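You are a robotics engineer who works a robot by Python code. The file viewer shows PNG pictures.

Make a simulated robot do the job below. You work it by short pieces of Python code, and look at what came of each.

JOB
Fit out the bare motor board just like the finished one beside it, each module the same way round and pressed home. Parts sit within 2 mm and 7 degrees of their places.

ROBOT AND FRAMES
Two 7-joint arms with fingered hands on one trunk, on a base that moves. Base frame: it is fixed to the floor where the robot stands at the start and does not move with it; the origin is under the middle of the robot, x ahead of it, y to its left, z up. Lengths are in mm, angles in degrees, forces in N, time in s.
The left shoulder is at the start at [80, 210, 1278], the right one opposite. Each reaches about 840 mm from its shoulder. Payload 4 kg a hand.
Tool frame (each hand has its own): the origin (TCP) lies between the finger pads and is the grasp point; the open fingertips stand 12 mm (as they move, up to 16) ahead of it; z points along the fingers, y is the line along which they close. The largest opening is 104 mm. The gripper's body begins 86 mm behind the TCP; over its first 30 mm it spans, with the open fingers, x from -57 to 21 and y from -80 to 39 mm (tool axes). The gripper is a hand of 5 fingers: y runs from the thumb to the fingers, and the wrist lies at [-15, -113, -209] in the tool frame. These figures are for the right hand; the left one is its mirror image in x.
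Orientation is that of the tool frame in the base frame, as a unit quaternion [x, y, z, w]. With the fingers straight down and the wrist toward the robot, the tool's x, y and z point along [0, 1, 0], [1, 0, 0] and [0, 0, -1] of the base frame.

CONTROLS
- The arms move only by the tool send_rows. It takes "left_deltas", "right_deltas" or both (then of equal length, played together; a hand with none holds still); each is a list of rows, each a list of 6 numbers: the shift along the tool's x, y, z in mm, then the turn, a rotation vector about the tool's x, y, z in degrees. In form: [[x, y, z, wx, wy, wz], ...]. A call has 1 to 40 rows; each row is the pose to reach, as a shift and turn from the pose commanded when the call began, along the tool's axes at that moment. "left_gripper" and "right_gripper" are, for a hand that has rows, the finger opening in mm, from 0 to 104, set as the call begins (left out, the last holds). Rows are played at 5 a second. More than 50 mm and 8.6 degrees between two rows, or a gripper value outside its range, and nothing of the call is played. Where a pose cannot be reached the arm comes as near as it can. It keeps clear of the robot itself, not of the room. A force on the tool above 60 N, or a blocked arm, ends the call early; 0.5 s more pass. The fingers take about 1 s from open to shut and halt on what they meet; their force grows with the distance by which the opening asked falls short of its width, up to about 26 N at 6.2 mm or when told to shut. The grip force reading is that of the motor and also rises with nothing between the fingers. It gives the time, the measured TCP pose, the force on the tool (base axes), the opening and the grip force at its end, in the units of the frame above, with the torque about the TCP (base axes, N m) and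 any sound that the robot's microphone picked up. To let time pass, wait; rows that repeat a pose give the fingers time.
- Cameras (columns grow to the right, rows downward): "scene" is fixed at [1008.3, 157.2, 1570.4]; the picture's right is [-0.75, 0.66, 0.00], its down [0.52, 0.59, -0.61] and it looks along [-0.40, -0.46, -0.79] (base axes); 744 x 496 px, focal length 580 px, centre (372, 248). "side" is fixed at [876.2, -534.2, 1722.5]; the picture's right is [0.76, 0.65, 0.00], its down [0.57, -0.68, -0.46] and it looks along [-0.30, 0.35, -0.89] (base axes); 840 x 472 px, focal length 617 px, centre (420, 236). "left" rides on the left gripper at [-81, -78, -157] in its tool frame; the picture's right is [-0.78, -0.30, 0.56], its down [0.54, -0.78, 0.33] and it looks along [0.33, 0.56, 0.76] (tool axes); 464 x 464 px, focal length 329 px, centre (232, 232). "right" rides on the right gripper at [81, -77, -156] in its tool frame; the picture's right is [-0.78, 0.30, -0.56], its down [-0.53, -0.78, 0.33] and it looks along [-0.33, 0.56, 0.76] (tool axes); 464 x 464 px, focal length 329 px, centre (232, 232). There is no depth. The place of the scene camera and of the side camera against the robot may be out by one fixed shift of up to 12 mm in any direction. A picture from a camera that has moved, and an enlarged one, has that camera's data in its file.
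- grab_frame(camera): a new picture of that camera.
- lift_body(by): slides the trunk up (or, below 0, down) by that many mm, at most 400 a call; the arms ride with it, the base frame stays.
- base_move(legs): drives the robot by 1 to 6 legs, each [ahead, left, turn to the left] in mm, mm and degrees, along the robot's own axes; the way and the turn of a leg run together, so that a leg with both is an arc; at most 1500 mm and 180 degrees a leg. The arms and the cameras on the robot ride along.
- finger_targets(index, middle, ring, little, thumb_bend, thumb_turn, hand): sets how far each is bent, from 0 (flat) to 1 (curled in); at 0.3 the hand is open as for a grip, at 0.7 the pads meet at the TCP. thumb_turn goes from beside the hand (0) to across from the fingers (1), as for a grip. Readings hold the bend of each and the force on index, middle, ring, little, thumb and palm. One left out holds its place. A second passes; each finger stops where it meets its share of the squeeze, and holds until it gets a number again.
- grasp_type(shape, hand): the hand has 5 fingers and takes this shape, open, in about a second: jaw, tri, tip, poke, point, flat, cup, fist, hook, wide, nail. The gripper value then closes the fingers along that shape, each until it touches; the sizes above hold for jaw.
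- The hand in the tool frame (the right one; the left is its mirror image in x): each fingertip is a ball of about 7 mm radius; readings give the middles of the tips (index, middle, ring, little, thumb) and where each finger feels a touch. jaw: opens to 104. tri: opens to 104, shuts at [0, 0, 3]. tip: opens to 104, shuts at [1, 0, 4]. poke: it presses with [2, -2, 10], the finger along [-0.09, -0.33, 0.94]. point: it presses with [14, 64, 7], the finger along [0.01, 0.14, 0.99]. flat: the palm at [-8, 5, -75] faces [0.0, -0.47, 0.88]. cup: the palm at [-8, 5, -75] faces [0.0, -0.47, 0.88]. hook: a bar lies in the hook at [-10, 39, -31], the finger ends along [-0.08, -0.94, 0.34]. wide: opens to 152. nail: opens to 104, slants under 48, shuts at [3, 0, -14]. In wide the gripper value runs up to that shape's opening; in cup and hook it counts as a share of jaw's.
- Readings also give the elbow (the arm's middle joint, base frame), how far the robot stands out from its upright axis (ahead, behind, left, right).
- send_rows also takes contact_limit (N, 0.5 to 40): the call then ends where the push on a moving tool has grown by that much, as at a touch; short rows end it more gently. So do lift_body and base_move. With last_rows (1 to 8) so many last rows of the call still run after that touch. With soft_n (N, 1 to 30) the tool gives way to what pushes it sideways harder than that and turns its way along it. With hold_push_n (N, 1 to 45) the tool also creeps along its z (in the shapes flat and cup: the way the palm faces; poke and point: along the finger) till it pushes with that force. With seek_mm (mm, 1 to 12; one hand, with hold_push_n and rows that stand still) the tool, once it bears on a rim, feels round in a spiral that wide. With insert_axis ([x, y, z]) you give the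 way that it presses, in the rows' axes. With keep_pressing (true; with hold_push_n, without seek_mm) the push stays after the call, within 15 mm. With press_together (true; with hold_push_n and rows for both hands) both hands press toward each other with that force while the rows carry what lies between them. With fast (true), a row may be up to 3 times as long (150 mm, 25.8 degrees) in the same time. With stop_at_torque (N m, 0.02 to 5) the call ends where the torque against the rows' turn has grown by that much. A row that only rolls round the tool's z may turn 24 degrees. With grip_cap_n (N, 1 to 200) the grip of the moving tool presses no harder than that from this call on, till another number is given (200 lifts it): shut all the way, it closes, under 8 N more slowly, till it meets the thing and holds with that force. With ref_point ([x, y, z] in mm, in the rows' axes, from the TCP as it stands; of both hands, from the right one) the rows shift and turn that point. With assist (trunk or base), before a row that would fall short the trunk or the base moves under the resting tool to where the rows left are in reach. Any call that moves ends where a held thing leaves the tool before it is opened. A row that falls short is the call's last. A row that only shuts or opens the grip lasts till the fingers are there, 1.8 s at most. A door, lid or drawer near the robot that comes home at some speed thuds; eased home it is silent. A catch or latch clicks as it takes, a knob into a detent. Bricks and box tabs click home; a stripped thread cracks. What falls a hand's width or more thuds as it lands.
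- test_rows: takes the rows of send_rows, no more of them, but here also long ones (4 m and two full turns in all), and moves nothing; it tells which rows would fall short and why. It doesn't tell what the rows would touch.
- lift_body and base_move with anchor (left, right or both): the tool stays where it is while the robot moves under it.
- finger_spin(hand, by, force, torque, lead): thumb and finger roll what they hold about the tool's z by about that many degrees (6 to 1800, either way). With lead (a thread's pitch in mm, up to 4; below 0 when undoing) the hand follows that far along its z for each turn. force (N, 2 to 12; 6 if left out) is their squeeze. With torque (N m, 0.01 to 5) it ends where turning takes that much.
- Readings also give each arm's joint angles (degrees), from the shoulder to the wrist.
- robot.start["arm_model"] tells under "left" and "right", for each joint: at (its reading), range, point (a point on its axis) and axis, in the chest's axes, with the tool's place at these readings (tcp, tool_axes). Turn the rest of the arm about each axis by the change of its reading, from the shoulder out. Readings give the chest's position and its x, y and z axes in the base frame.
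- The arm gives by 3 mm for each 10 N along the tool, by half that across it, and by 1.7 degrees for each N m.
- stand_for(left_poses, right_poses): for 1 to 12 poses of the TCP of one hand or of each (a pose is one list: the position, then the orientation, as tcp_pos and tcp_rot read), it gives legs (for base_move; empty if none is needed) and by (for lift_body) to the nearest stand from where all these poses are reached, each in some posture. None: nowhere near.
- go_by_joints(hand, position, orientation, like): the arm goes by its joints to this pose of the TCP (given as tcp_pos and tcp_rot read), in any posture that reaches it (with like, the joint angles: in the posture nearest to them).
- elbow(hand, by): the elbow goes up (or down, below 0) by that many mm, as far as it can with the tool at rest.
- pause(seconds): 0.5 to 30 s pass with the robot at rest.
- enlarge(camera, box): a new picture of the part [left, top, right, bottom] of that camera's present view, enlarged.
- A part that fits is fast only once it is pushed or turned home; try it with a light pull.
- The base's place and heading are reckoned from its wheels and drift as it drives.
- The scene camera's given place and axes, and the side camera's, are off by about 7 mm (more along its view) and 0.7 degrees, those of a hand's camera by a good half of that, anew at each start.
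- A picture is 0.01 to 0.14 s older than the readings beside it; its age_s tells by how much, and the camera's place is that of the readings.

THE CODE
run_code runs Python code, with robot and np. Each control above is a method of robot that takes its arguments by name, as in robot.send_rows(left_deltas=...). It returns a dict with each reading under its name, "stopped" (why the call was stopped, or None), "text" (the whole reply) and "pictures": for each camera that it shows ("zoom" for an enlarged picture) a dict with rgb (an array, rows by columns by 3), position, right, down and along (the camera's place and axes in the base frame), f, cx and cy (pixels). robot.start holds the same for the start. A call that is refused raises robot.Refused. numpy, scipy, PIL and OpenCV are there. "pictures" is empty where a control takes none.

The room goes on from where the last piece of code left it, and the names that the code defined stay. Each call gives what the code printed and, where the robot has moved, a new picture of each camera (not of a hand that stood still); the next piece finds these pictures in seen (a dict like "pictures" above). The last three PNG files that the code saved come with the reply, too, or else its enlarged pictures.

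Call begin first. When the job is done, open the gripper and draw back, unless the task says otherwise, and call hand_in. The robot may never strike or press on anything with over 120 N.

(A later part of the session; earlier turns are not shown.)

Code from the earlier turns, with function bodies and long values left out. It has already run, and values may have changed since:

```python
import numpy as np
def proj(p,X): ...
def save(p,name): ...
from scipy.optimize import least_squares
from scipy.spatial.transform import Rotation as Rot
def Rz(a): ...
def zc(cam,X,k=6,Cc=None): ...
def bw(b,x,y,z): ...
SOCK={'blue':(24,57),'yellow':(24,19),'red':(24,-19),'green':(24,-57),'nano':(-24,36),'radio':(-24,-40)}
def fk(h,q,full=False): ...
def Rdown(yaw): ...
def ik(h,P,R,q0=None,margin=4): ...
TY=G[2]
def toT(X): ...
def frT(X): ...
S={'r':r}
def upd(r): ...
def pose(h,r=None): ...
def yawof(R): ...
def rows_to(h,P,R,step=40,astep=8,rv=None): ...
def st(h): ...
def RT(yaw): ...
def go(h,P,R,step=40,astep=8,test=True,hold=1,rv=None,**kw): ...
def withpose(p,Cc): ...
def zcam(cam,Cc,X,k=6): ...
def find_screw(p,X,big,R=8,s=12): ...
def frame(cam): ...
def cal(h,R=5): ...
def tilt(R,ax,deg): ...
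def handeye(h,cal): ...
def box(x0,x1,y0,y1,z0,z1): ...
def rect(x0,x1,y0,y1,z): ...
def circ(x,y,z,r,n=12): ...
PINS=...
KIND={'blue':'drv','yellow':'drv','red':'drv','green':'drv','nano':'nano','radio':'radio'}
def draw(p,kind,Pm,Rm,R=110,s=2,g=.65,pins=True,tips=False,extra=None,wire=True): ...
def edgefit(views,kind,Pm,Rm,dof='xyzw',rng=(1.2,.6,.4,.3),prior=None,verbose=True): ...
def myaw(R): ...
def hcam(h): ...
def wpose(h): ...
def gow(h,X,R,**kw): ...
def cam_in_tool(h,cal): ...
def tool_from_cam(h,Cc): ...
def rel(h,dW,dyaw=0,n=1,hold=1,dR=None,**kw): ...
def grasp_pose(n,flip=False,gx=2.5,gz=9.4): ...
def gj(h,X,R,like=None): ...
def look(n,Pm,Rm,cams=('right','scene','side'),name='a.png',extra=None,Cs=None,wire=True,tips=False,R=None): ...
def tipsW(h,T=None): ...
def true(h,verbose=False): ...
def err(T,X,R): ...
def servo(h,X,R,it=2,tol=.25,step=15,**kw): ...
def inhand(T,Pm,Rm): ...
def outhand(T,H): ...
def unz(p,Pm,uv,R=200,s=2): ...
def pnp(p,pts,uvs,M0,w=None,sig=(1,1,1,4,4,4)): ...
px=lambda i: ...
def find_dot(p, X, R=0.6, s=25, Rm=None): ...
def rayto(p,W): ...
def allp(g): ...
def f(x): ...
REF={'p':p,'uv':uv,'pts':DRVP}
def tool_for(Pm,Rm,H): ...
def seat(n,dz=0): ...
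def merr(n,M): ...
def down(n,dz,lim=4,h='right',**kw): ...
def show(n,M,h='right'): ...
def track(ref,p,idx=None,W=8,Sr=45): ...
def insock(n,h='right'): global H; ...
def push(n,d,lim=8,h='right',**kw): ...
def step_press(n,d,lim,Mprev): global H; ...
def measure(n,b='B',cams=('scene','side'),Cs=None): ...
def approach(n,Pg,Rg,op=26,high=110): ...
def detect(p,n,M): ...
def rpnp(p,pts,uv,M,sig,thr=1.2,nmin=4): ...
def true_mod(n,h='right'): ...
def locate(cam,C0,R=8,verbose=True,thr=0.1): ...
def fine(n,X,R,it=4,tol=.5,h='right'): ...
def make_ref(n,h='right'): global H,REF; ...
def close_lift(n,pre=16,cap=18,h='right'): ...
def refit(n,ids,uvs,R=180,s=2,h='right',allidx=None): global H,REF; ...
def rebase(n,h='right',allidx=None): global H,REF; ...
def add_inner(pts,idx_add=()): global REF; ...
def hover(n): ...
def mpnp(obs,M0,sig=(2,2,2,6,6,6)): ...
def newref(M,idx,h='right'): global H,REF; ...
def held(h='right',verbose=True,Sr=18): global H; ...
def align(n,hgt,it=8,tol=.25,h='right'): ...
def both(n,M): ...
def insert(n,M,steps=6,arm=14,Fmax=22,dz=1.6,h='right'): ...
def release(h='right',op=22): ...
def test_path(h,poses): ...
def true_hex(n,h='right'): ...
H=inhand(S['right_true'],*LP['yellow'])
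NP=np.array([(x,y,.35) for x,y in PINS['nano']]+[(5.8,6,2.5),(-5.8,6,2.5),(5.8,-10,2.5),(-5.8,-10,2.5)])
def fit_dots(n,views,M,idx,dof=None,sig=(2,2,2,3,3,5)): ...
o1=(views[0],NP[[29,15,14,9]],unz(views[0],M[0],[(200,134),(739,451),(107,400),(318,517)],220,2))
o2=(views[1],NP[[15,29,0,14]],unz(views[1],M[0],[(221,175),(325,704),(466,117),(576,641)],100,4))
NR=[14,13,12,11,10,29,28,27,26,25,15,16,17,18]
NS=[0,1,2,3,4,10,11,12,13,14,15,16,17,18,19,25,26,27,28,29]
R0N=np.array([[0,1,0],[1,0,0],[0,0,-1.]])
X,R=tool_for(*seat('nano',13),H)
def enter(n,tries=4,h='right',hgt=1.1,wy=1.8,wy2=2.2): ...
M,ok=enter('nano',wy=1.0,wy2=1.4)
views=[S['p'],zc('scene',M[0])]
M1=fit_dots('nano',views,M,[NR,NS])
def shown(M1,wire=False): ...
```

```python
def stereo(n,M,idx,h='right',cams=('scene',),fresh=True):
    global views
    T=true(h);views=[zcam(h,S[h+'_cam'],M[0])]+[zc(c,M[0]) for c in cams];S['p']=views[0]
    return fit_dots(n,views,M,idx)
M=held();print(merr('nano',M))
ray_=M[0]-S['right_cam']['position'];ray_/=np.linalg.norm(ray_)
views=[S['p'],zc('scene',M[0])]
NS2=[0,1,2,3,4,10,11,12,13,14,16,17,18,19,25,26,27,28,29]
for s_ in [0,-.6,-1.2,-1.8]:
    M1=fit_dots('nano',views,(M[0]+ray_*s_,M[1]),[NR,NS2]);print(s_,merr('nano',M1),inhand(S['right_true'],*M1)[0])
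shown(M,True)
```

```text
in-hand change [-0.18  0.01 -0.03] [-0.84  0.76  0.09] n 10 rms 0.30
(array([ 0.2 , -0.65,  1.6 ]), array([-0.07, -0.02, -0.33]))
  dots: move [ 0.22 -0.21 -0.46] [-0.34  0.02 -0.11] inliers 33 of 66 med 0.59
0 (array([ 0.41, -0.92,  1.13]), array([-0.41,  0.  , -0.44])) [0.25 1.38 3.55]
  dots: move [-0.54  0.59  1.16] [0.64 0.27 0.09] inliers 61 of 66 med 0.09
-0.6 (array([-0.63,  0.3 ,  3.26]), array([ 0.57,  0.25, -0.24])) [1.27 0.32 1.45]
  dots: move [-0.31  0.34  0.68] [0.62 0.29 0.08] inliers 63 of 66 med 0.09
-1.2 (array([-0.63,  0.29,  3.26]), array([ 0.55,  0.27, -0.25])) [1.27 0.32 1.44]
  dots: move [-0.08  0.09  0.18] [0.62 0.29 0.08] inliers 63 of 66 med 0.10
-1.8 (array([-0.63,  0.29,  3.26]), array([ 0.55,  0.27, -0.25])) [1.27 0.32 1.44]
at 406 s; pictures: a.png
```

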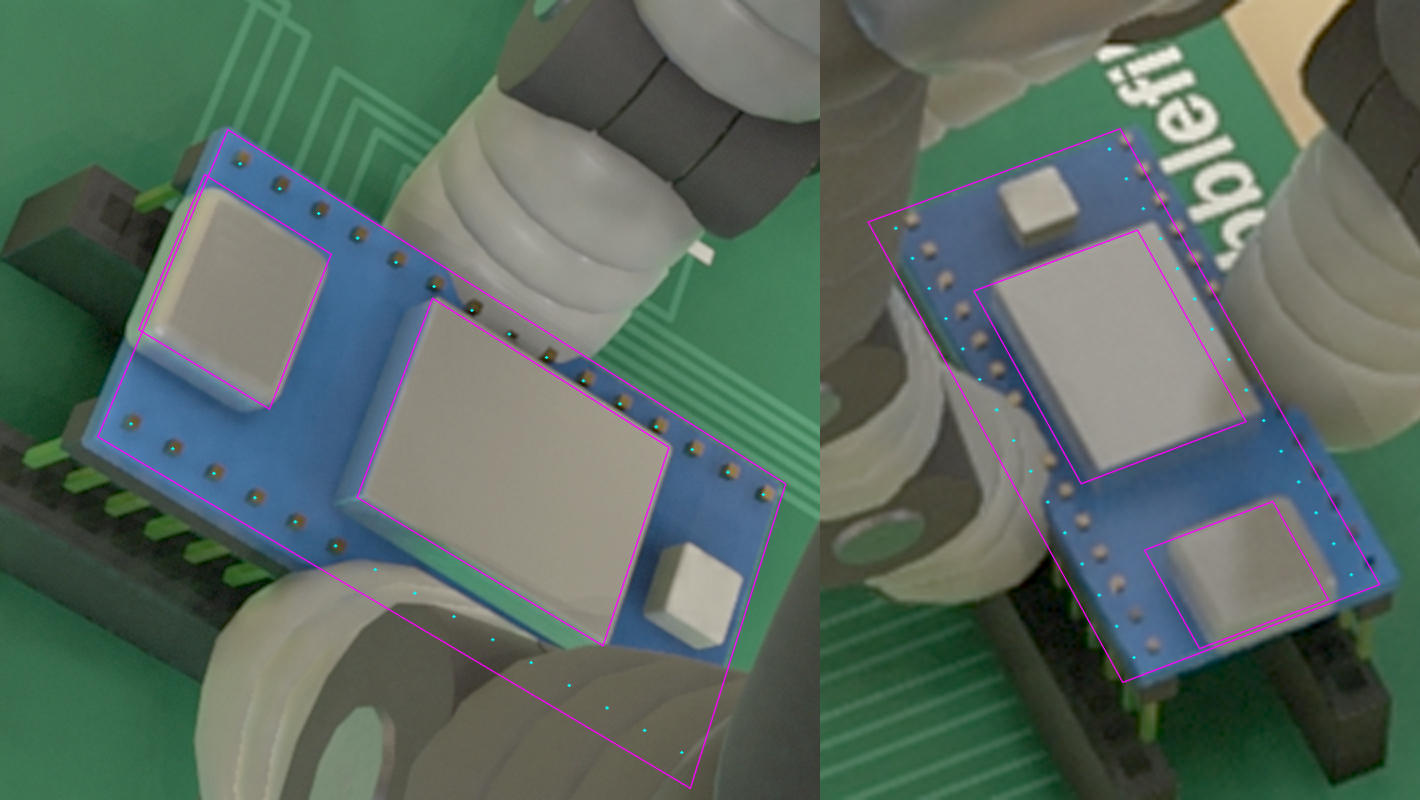

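```python
def fit_dots2(n,views,M,idx,sig=(2,2,2,3,3,5)):
    obs=[]
    for p,ii in zip(views,idx):
        pts=np.array([(*PINS[KIND[n]][i],.35 if n!='radio' else .6) for i in ii])
        uv=np.array([proj(p,find_dot(p,find_dot(p,M[0]+M[1]@a))) for a in pts]);obs.append((p,pts,uv))
    ap=lambda x:(M[0]+x[:3],Rot.from_rotvec(np.radians(x[3:])).as_matrix()@M[1])
    def f(x):
        P_,R_=ap(x);return np.r_[np.concatenate([(proj(p,P_+a@R_.T)-uv).ravel()/.3 for p,a,uv in obs]),x/np.array(sig)]
    s=least_squares(f,np.zeros(6),loss='cauchy');r=abs(s.fun[:-6]);return ap(s.x),(r<1.5).mean()
_held=held
def held(h='right',verbose=True):
    global H,views
    M=_held(h,verbose)
    if not S.get('stereo'): return M
    n,idx,cams=S['stereo'];views=[S['p']]+[zc(c,M[0]) for c in cams]
    u=M[0]-S[h+'_cam']['position'];u/=np.linalg.norm(u);best=(None,0)
    for s_ in [0,-.9,.9,-1.8,1.8]:
        c=fit_dots2(n,views,(M[0]+u*s_,M[1]),idx)
        if c[1]>best[1]: best=c
        if best[1]>.8: break
    if best[1]<.65: print('  stereo poor',best[1]);S['ok']=False;return M
    M=best[0];H=inhand(S[h+'_true'],*M);S['Hz']=H[0][2];S['ok']=True;return M
S['stereo']=('nano',[NR,NS2],('scene',))
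M=held();newref(M,NR+[30,31,32]);REF['anchor']=30
M=align('nano',2.2,it=6,tol=.25)
print(S['r']['right_fingertips'],S['r']['right_touch'])
M=down('nano',1.5,lim=4);print(H[0],S['r']['right_touch'])
shown(M)
```

```text
in-hand change [0.01 0.07 0.08] [ 0.22 -0.3   0.06] n 13 rms 0.40
  tips [-0.64  0.31  3.28] rot [ 0.58  0.3  -0.24] | H [1.28 0.32 1.42] [-1.17  1.17 -0.2 ]
  tips [-0.15 -0.04  2.83] rot [ 0.6   0.26 -0.24] | H [1.27 0.33 1.45] [-1.21  1.19 -0.2 ]
  tips [-0.24 -0.    2.9 ] rot [ 0.56  0.32 -0.23] | H [1.3  0.3  1.37] [-1.16  1.15 -0.2 ]
  tips [0.26 0.58 1.99] rot [ 0.61  0.32 -0.23] | H [1.31 0.29 1.36] [-1.16  1.2  -0.21]
  tips [0.22 0.57 2.  ] rot [ 0.62  0.24 -0.22] | H [1.26 0.34 1.45] [-1.21  1.21 -0.21]
  tips [-0.64 -0.24  2.61] rot [ 0.59  0.27 -0.23] | H [1.28 0.32 1.41] [-1.19  1.18 -0.2 ]
  tips [0.43 0.29 2.  ] rot [ 0.58  0.3  -0.23] | H [1.27 0.34 1.45] [-1.17  1.18 -0.2 ]
[[0.4, 12.9, 4.3], [-9.7, -3.0, -57.6], [-24.9, -4.2, -64.6], [-36.8, -5.3, -69.9], [0.9, -13.6, 4.0]] [[1.1, 9.0, 4.6], None, None, None, [0.2, -9.3, 2.8]]
  in-hand change [ 0.14 -0.08  0.02] [ 0.32 -0.29 -0.02] n 17 rms 0.14
tips [-0.06  0.45  0.93] rot [ 0.97  0.15 -0.28] F [ 0.46 -0.11  0.97] [12.5, 0.0, 0.0, 0.0, 11.7, 0.1] []
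[1.25 0.4  1.27] [[1.4, 9.5, 3.9], None, None, None, [1.1, -8.6, 2.9]]
at 415 s; pictures: scene, side, a.png
```

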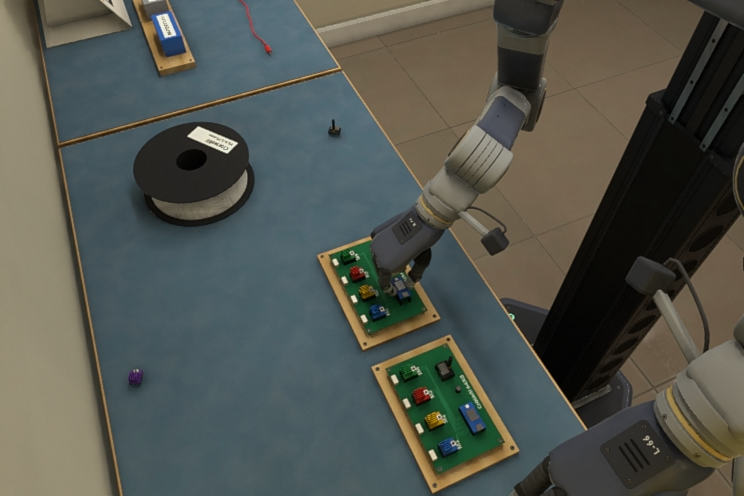

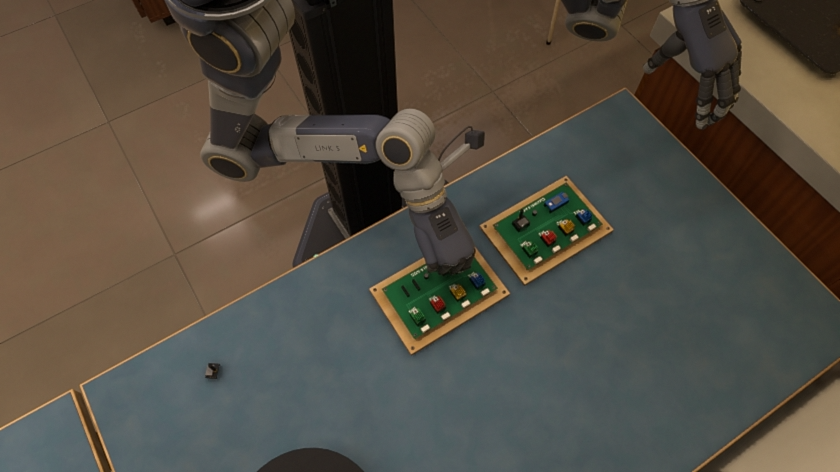

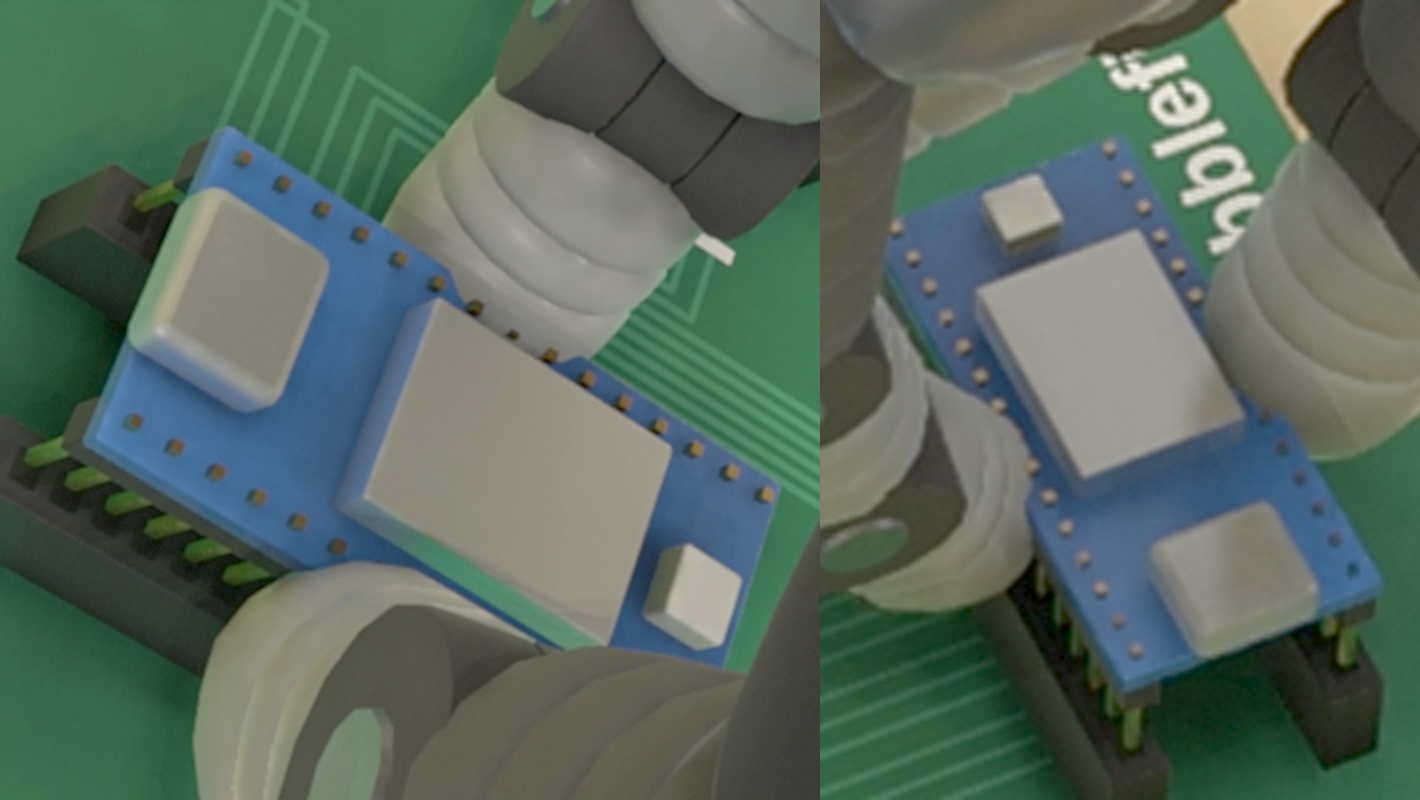

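```python
def spush(n,d,lim=5,h='right'):
    r=rel(h,frT(d),n=max(1,int(round(np.linalg.norm(d)/.7))),hold=4,contact_limit=lim)
    M=held(h,verbose=False);dd,w=merr(n,M)
    print('tips',dd,'rot',w,'H',H[0],'tool',toT(S[h+'_true'][0]-bw('B',*SOCK[n],805.5)),'F',toT(r.get(h+'_mean force',r[h+'_force'])),r[h+'_finger forces'][0::4],r[h+'_touch'][0::4] if h+'_touch' in r else '',S['ok']);return M
M=spush('nano',[0,-.7,0])
M=spush('nano',[0,0,-1])
shown(M)
```

```text
tips [-0.04  0.24  0.73] rot [ 6.18  0.17 -0.73] H [1.16 0.39 1.31] tool [-0.38 -1.98 12.05] F [0.33 0.75 0.46] [12.4, 11.7] [[1.0, 9.3, 4.3], [0.8, -8.4, 2.8]] True
tips [-0.04 -0.02  0.45] rot [ 6.21  2.53 -0.26] H [1.07 0.27 0.5 ] tool [ 0.14 -2.17 10.95] F [-0.06  0.68  1.07] [12.1, 11.9] [[1.1, 9.1, 3.7], [1.2, -8.4, 2.2]] True
at 417 s; pictures: scene, side, a.png
```

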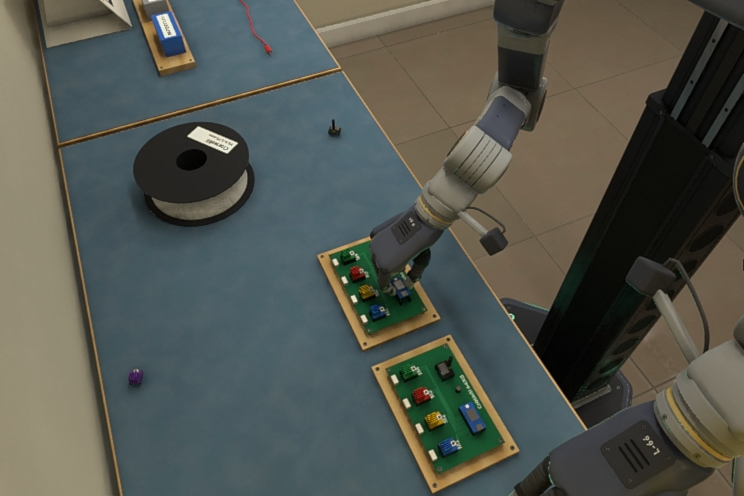

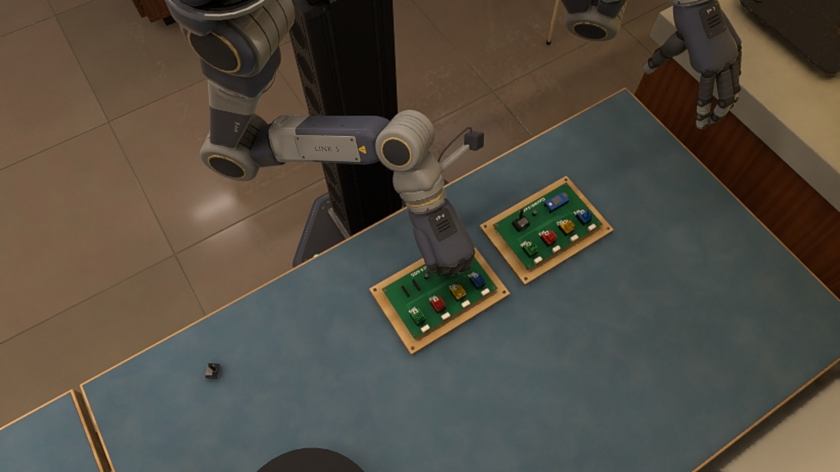

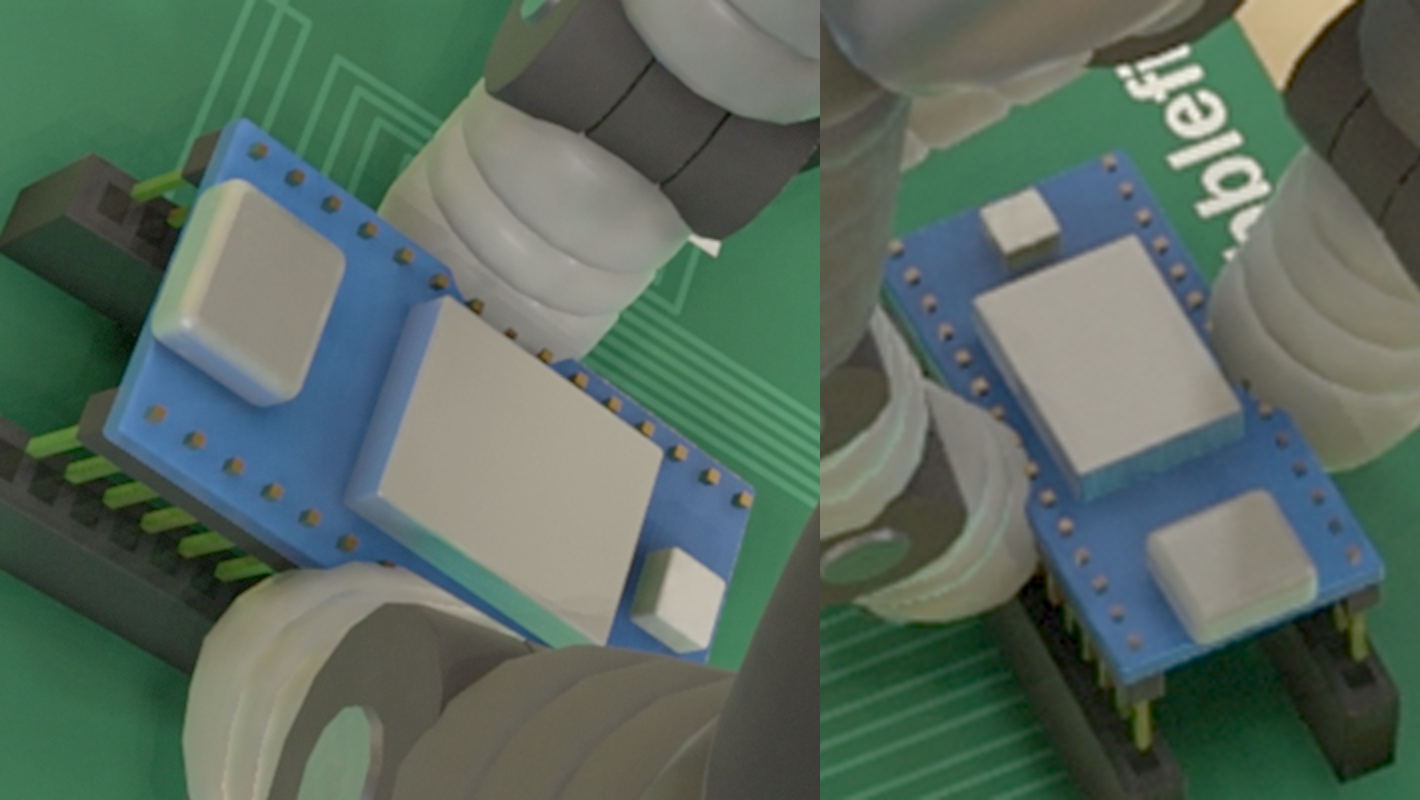

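```python
M=spush('nano',[0,.9,0])
d,w=merr('nano',M)
if abs(w[0])>1.5 or abs(w[1])>1.5:
    M=spush('nano',[np.clip(-np.radians(w[1])*9,-.8,.8),np.clip(np.radians(w[0])*9,-.8,.8),0])
shown(M)
```

```text
tips [-0.05 -0.04  0.43] rot [-0.21  2.57 -0.15] H [1.2  0.26 0.39] tool [ 0.14 -1.2  10.88] F [-0.25 -0.31  1.24] [12.0, 11.8] [[1.2, 9.6, 4.5], [0.4, -8.9, 2.2]] True
tips [-0.07 -0.05  0.37] rot [-0.09  2.33 -0.19] H [1.18 0.39 0.44] tool [-0.04 -1.2  10.87] F [ 0.86 -0.38  1.51] [12.6, 11.1] [[0.9, 9.1, 4.1], [0.8, -8.8, 1.7]] True
at 419 s; pictures: scene, side, a.png
```

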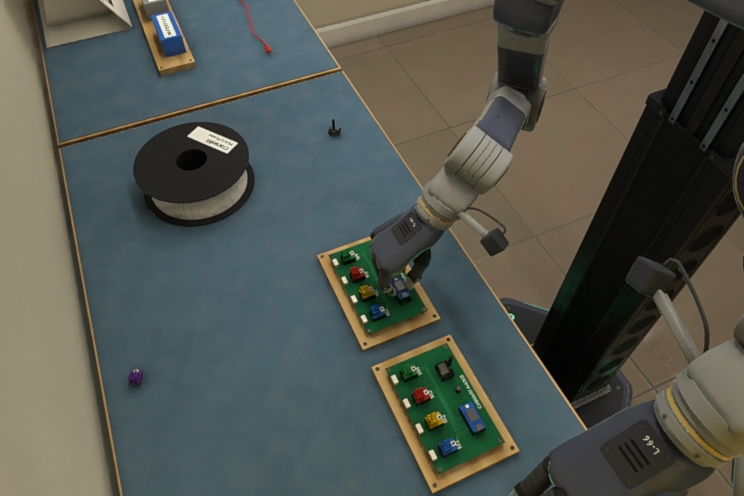

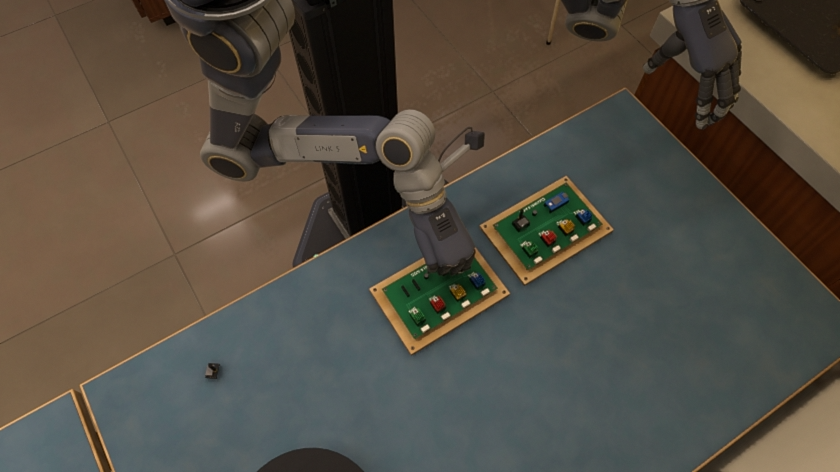

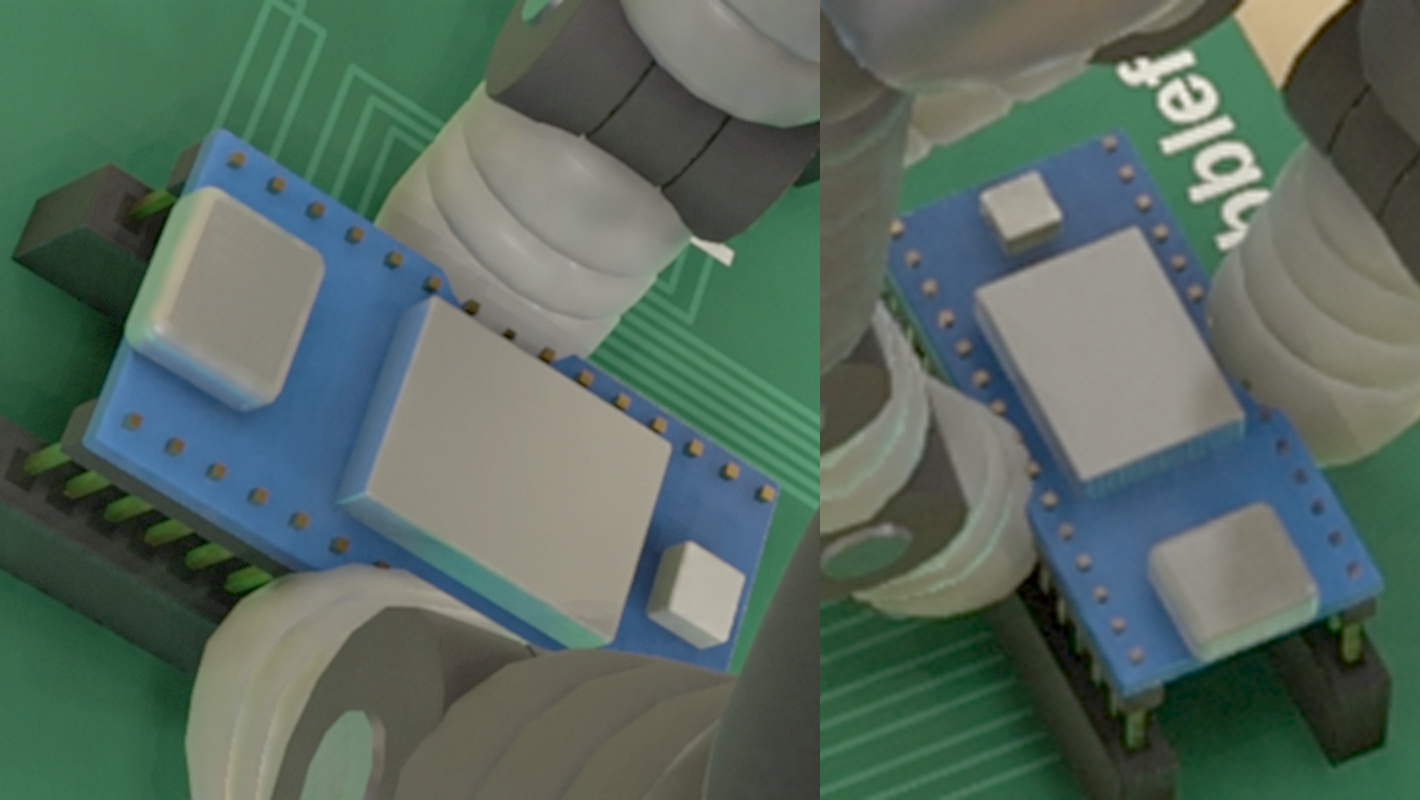

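```python
def obs_(n,h='right'):
    r=S['r'];M=held(h,verbose=False);dd,w=merr(n,M)
    print('tips',dd,'rot',w,'H',H[0],'F',toT(r.get(h+'_mean force',r[h+'_force'])),r[h+'_finger forces'][0::4],r[h+'_touch'][0::4] if h+'_touch' in r else '',S['ok']);return M
for cap in [7,4,2]:
    rel('right',[0,0,0],hold=5,right_gripper=0,grip_cap_n=cap);M=obs_('nano')
    d,w=merr('nano',M)
    if np.linalg.norm(d[:2])>.6 or abs(w).max()>6: break
shown(M)
```

```text
tips [-0.07  0.38  0.08] rot [-0.24  2.2  -3.53] H [1.42 0.68 0.68] F [ 1.32 -0.12  1.33] [8.7, 7.2] [[1.1, 9.9, 4.9], [1.1, -8.1, 2.1]] True
tips [-0.07  0.11  0.18] rot [ 1.83  3.17 -1.5 ] H [0.88 0.72 0.63] F [1.28 0.03 1.18] [5.7, 4.2] [[1.2, 9.4, 3.8], [-0.1, -7.7, 2.1]] True
tips [-0.06  0.09  0.13] rot [ 2.04  2.73 -1.36] H [0.82 0.79 0.53] F [1.56 0.04 0.99] [3.4, 2.2] [[0.6, 10.3, 4.0], [0.0, -8.7, 3.1]] True
at 424 s; pictures: scene, side, a.png
```

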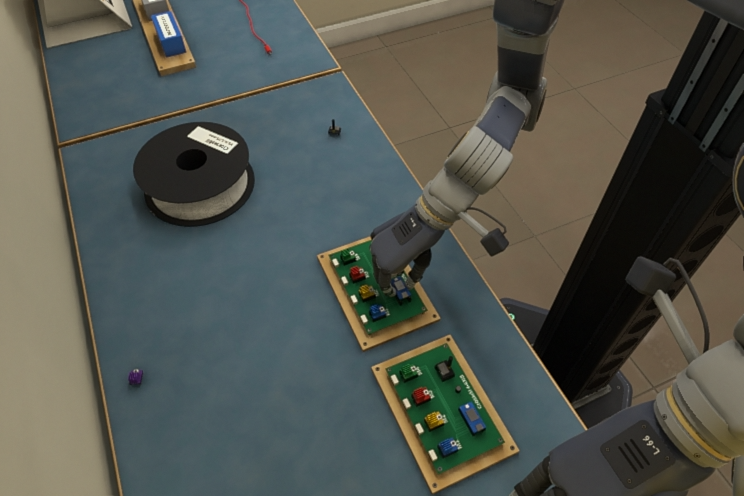

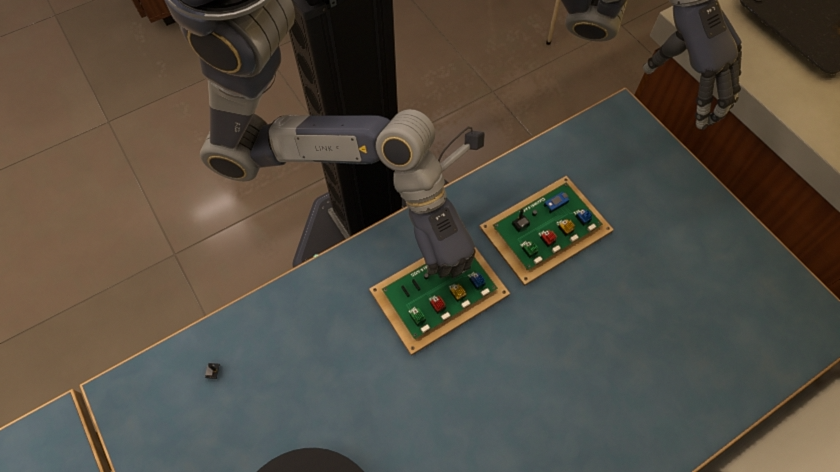

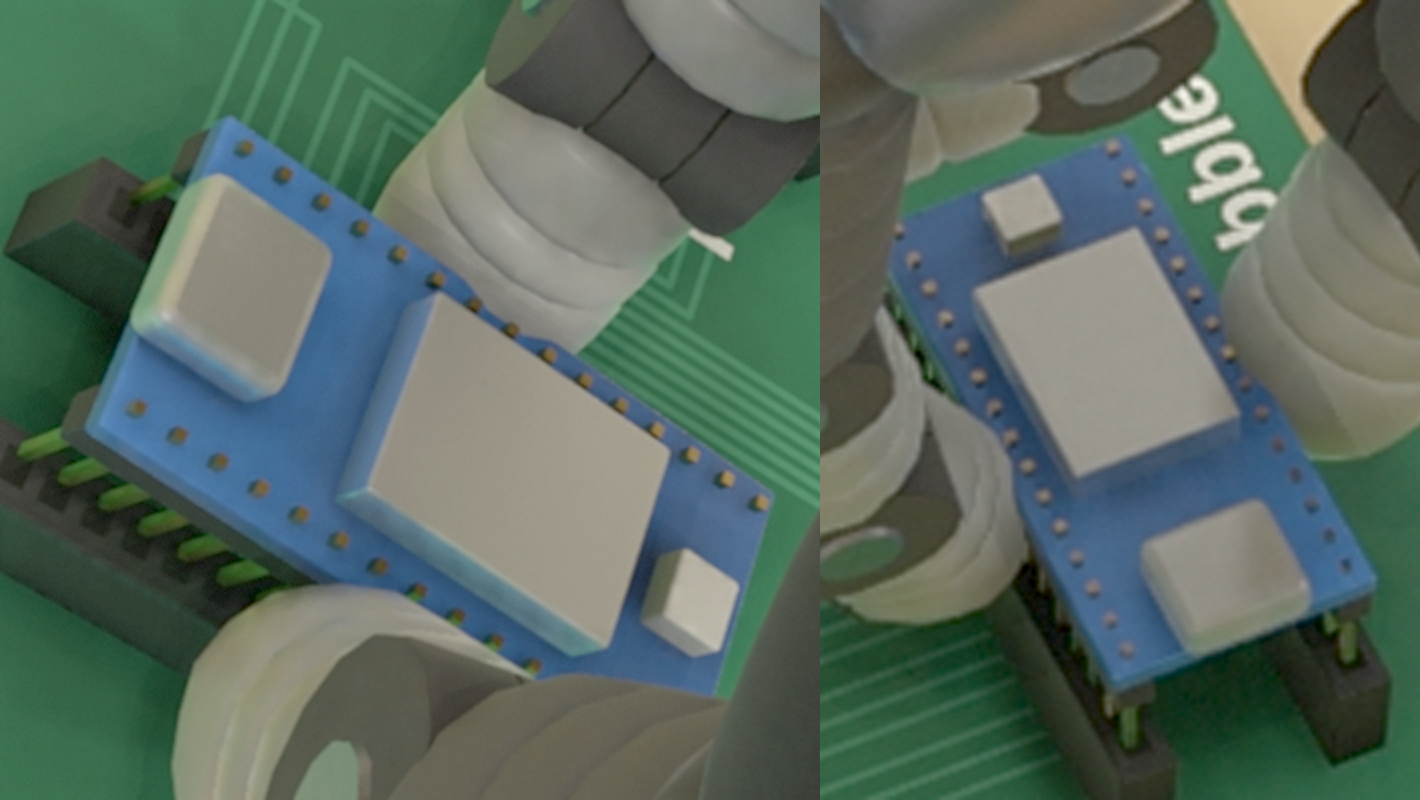

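```python
rel('right',[0,0,0],hold=6,right_gripper=27,grip_cap_n=12);M=obs_('nano')
shown(M)
```

```text
tips [-0.05  0.12  0.11] rot [-3.57  2.78 -1.28] H [1.83 0.94 0.24] F [0.3  0.04 0.1 ] [0.0, 0.1]  True
at 426 s; pictures: scene, right, side, a.png
```

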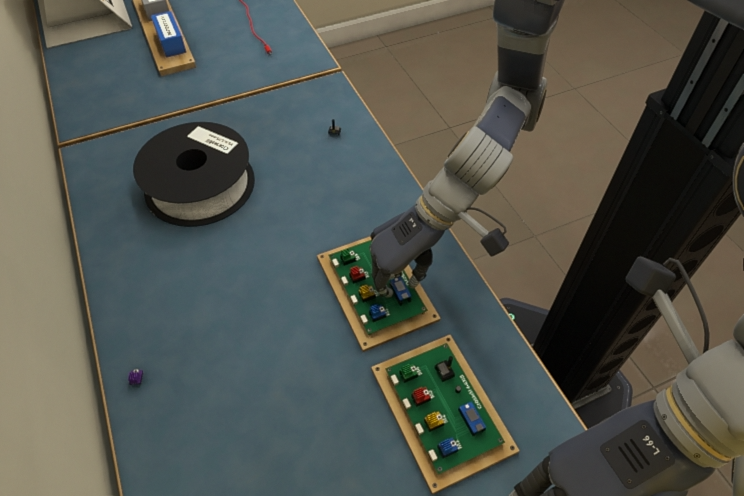

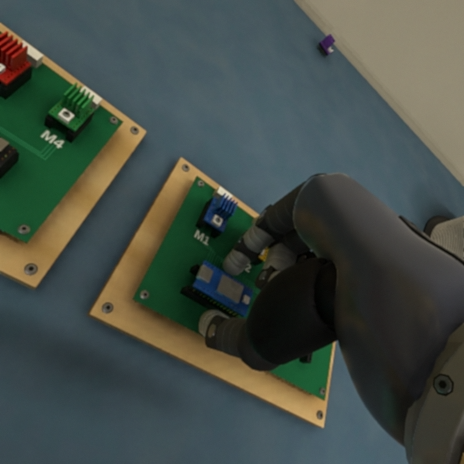

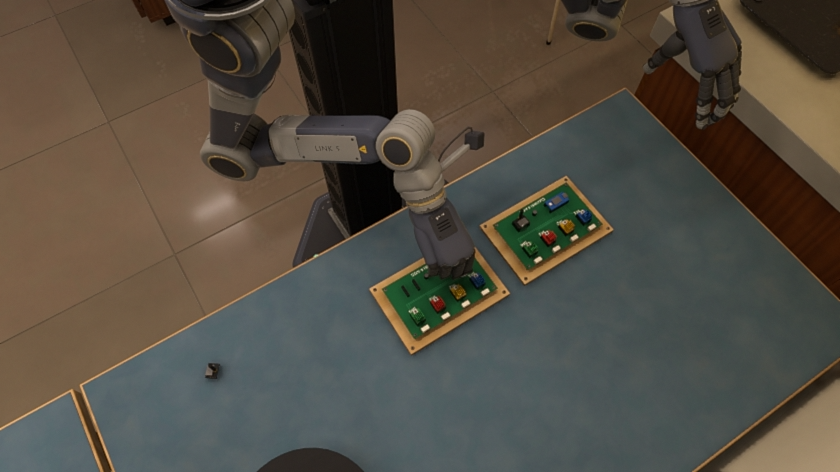

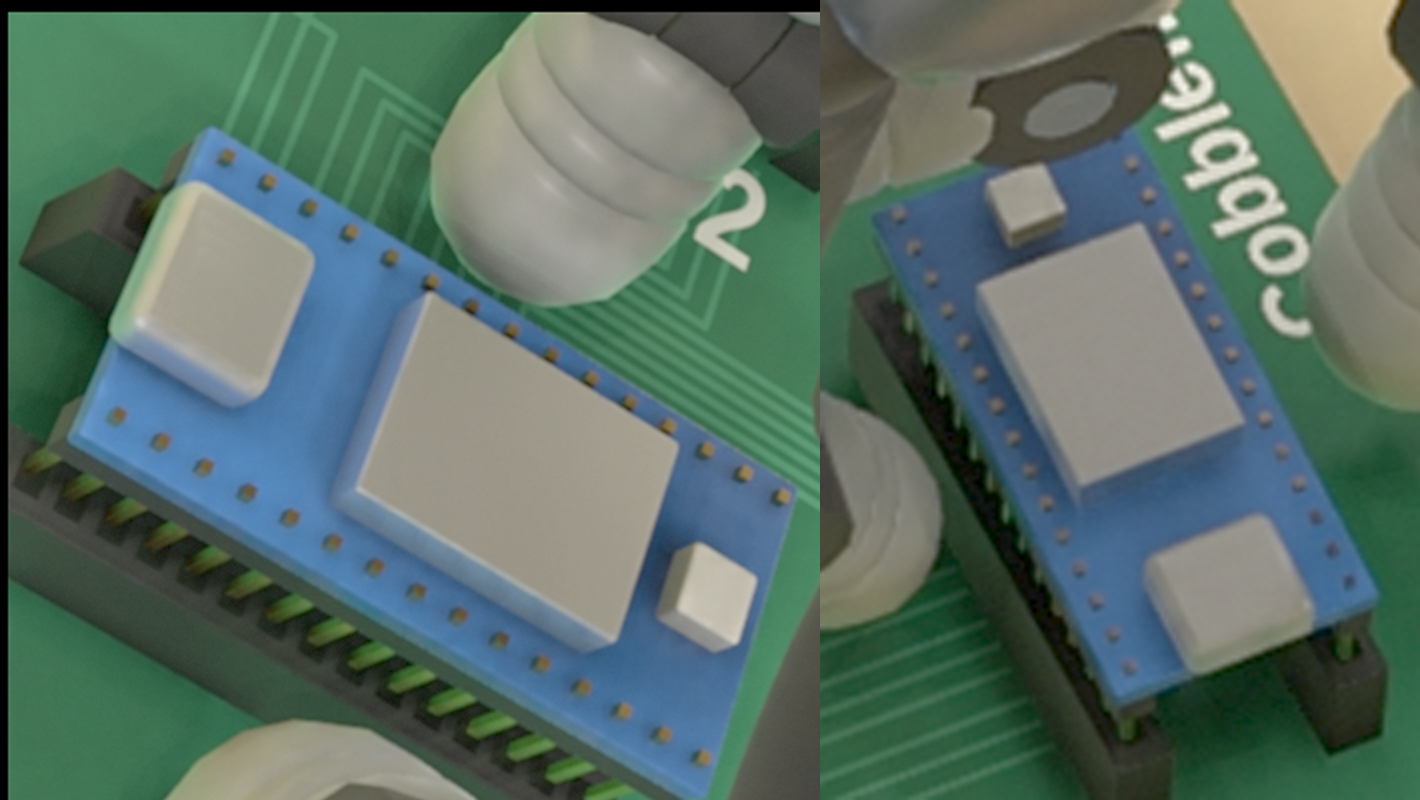

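```python
Mn=M
rel('right',[0,0,26],n=6,hold=1,contact_limit=3)
r=rel('right',[0,0,0],hold=8,right_gripper=0,grip_cap_n=14);print(r['right_fingertips'],r['right_finger forces'],r.get('right_touch'))
t=np.array(r['right_fingertips']);mid=(t[0]+t[4])/2
R=RT(0)
ctr=Mn[0]+Mn[1]@np.array([0,0,2.5])
X=ctr+[0,0,9+4]-R@mid
servo('right',X,R,it=3,tol=.5)
def seen_mod(n,M,h='right'):
    global H
    H=inhand(true(h),*M);S['Hz']=H[0][2];return obs_(n,h)
T=true('right');views=[zcam('right',S['right_cam'],Mn[0]),zc('scene',Mn[0])]
M,sc=fit_dots2('nano',views,Mn,[NR,NS2]);print(sc,merr('nano',M));print([M[1].T@(e-M[0]) for e in tipsW('right',T)])
shown(M)
```

```text
[[1.9, 4.2, 4.0], [-7.8, -2.3, -59.0], [-25.2, -3.5, -64.8], [-37.2, -6.5, -70.2], [-1.2, -5.8, 3.5]] [0.0, 0.0, 0.1, 0.1, 0.1, 0.1] None
  err T [ 2.06  2.36 -6.89] [ 0.59 -1.45  0.43] screws 10
  err T [ 0.37 -0.49 -0.41] [ 0.15 -0.15 -0.09] screws 10
  err T [-0.56  0.15  0.4 ] [ 0.13 -0.17 -0.07] screws 10
  err T [ 0.23 -0.2   0.04] [-0.28 -0.09 -0.05] screws 10
0.6818181818181818 (array([0.03, 0.14, 0.19]), array([-3.51,  2.51, -1.24]))
[array([ 4.14,  1.08, 15.41]), array([-5.8 , -2.26, 15.27])]
at 437 s; pictures: scene, right, side, a.png
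```

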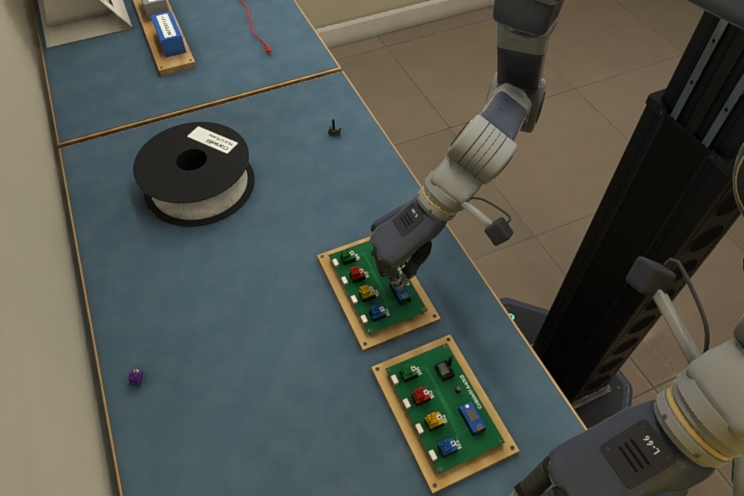

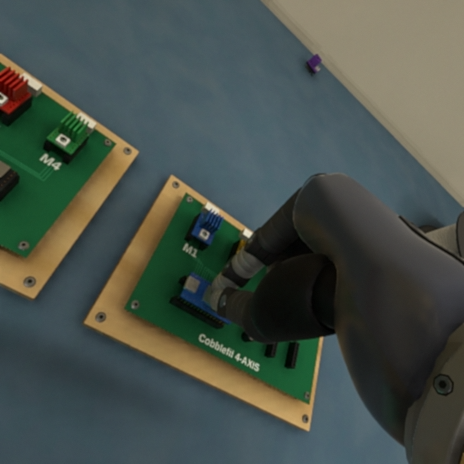

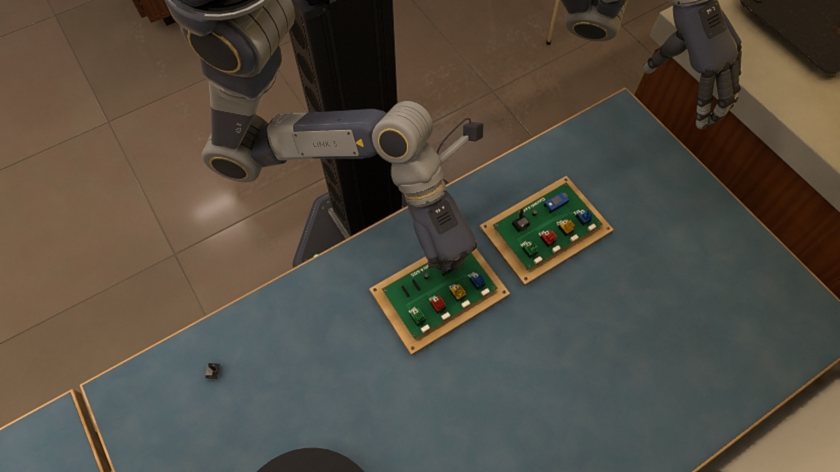

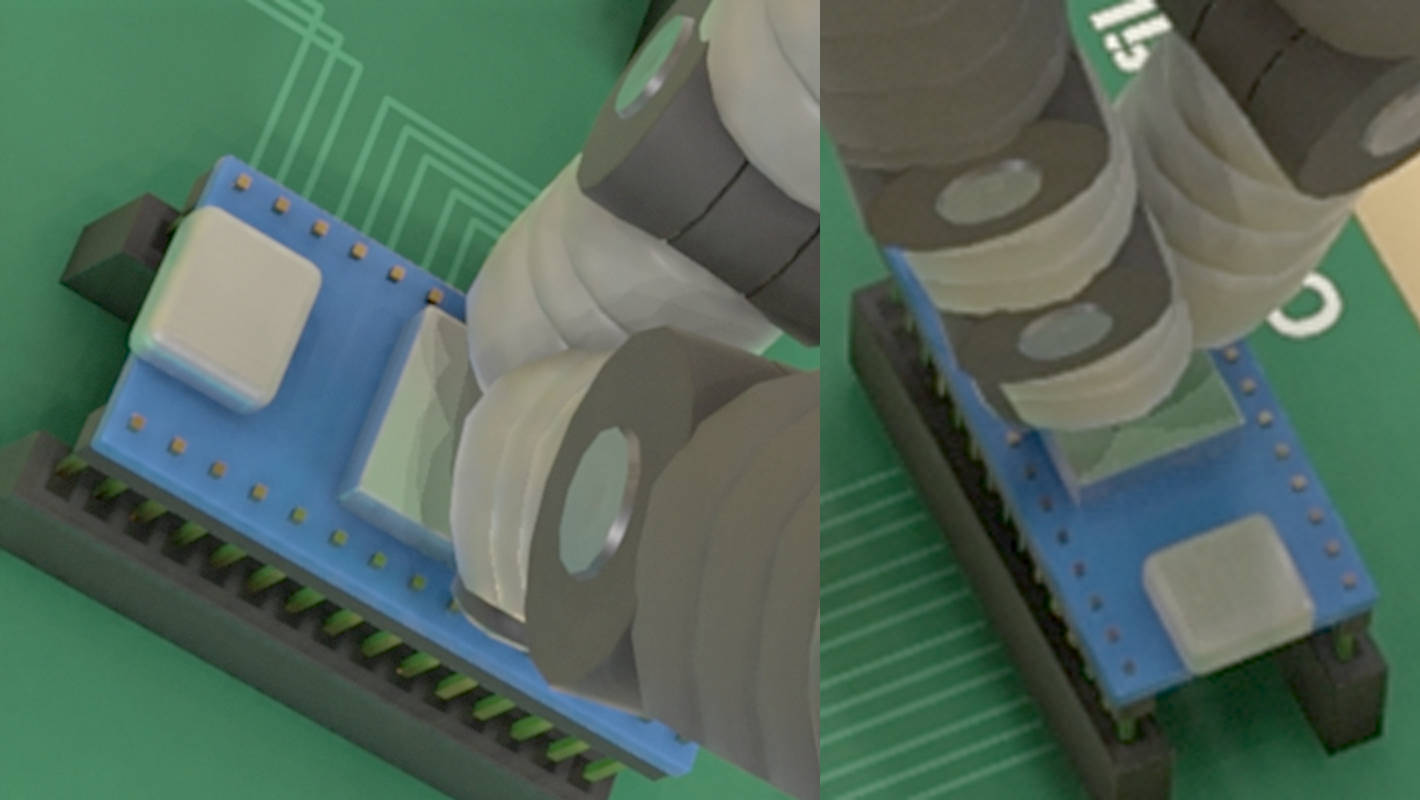

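```python
NRp=[14,13,12,11,10,9,29,28,27,26,25];NSp=[9,10,11,12,13,14,24,25,26,27,28,29]
def sockfit(n,M,idx,cams=('scene',),h='right',dz=0,thr=.8):
    """pose of a module that sits in its socket; searches over depth"""
    global views
    T=true(h);views=[zcam(h,S[h+'_cam'],M[0])]+[zc(c,M[0]) for c in cams];best=(M,0)
    c0=bw('B',*SOCK[n],805.5);d,w=merr(n,M)
    flat=lambda z,k:(lambda R:(c0+[0,0,z]+R@np.array([0,0,10.05]),R))(Rot.from_rotvec(np.radians(frT(w*k))).as_matrix()@Rz(TY))
    for k in [1,.5,0]:
        for z in [d[2]+dz,d[2],d[2]+dz-1,d[2]+dz-2,-6.4,d[2]+dz+1]:
            c=fit_dots2(n,views,flat(z,k),idx)
            if c[1]>best[1] and np.linalg.norm(merr(n,c[0])[0][:2])<1.2: best=c
            if best[1]>thr: break
        if best[1]>thr: break
    S['q']=best[1];return best[0]
def press(n,M,d,idx,lim=8,cams=('scene',),h='right'):
    z0=S[h+'_true'][0][2]
    r=rel(h,frT(d),n=max(1,int(round(np.linalg.norm(d)/.7))),hold=3,contact_limit=lim)
    F=toT(r.get(h+'_mean force',r[h+'_force']))
    M=sockfit(n,M,idx,cams,dz=-.6*(F[2]>1));dd,w=merr(n,M);c0=bw('B',*SOCK[n],805.5)
    print('tips',dd,'rot',w,'q %.2f'%S['q'],'F',F,r[h+'_finger forces'][0::4],'fingers',[toT(e-c0) for e in tipsW(h,S[h+'_true'])]);return M
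M=press('nano',Mn,[-.3,-.6,-3],[NRp,NSp],lim=3)
for i in range(3):
    M=press('nano',M,[0,0,-1.6],[NRp,NSp])
    if abs(merr('nano',M)[1]).max()>7: break
shown(M)
```

```text
tips [-0.05  0.04  0.12] rot [-3.62  2.64 -1.3 ] q 0.91 F [ 0.19 -0.22  0.1 ] [0.1, 0.0] fingers [array([ 4.66,  1.8 , 22.84]), array([-5.34, -1.31, 23.34])]
tips [-0.06  0.09  0.16] rot [-3.47  2.66 -1.31] q 0.96 F [-0.01  0.14  0.17] [0.0, 0.0] fingers [array([ 4.91,  1.66, 20.84]), array([-5.09, -1.45, 21.34])]
tips [0.31 0.16 1.5 ] rot [-4.56  0.32  1.38] q 0.50 F [ 0.33 -0.58  1.35] [0.0, 0.0] fingers [array([ 2.53,  5.8 , 19.21]), array([-1.87, -2.91, 20.97])]
tips [ 0.06 -0.65 -6.86] rot [-0.46  1.78 -0.82] q 0.37 F [ 0.36 -0.04  3.46] [13.9, 0.0] fingers [array([ 2.84,  2.61, 19.97]), array([-2.35, -7.  , 20.91])]
at 447 s; pictures: scene, right, side, a.png
```

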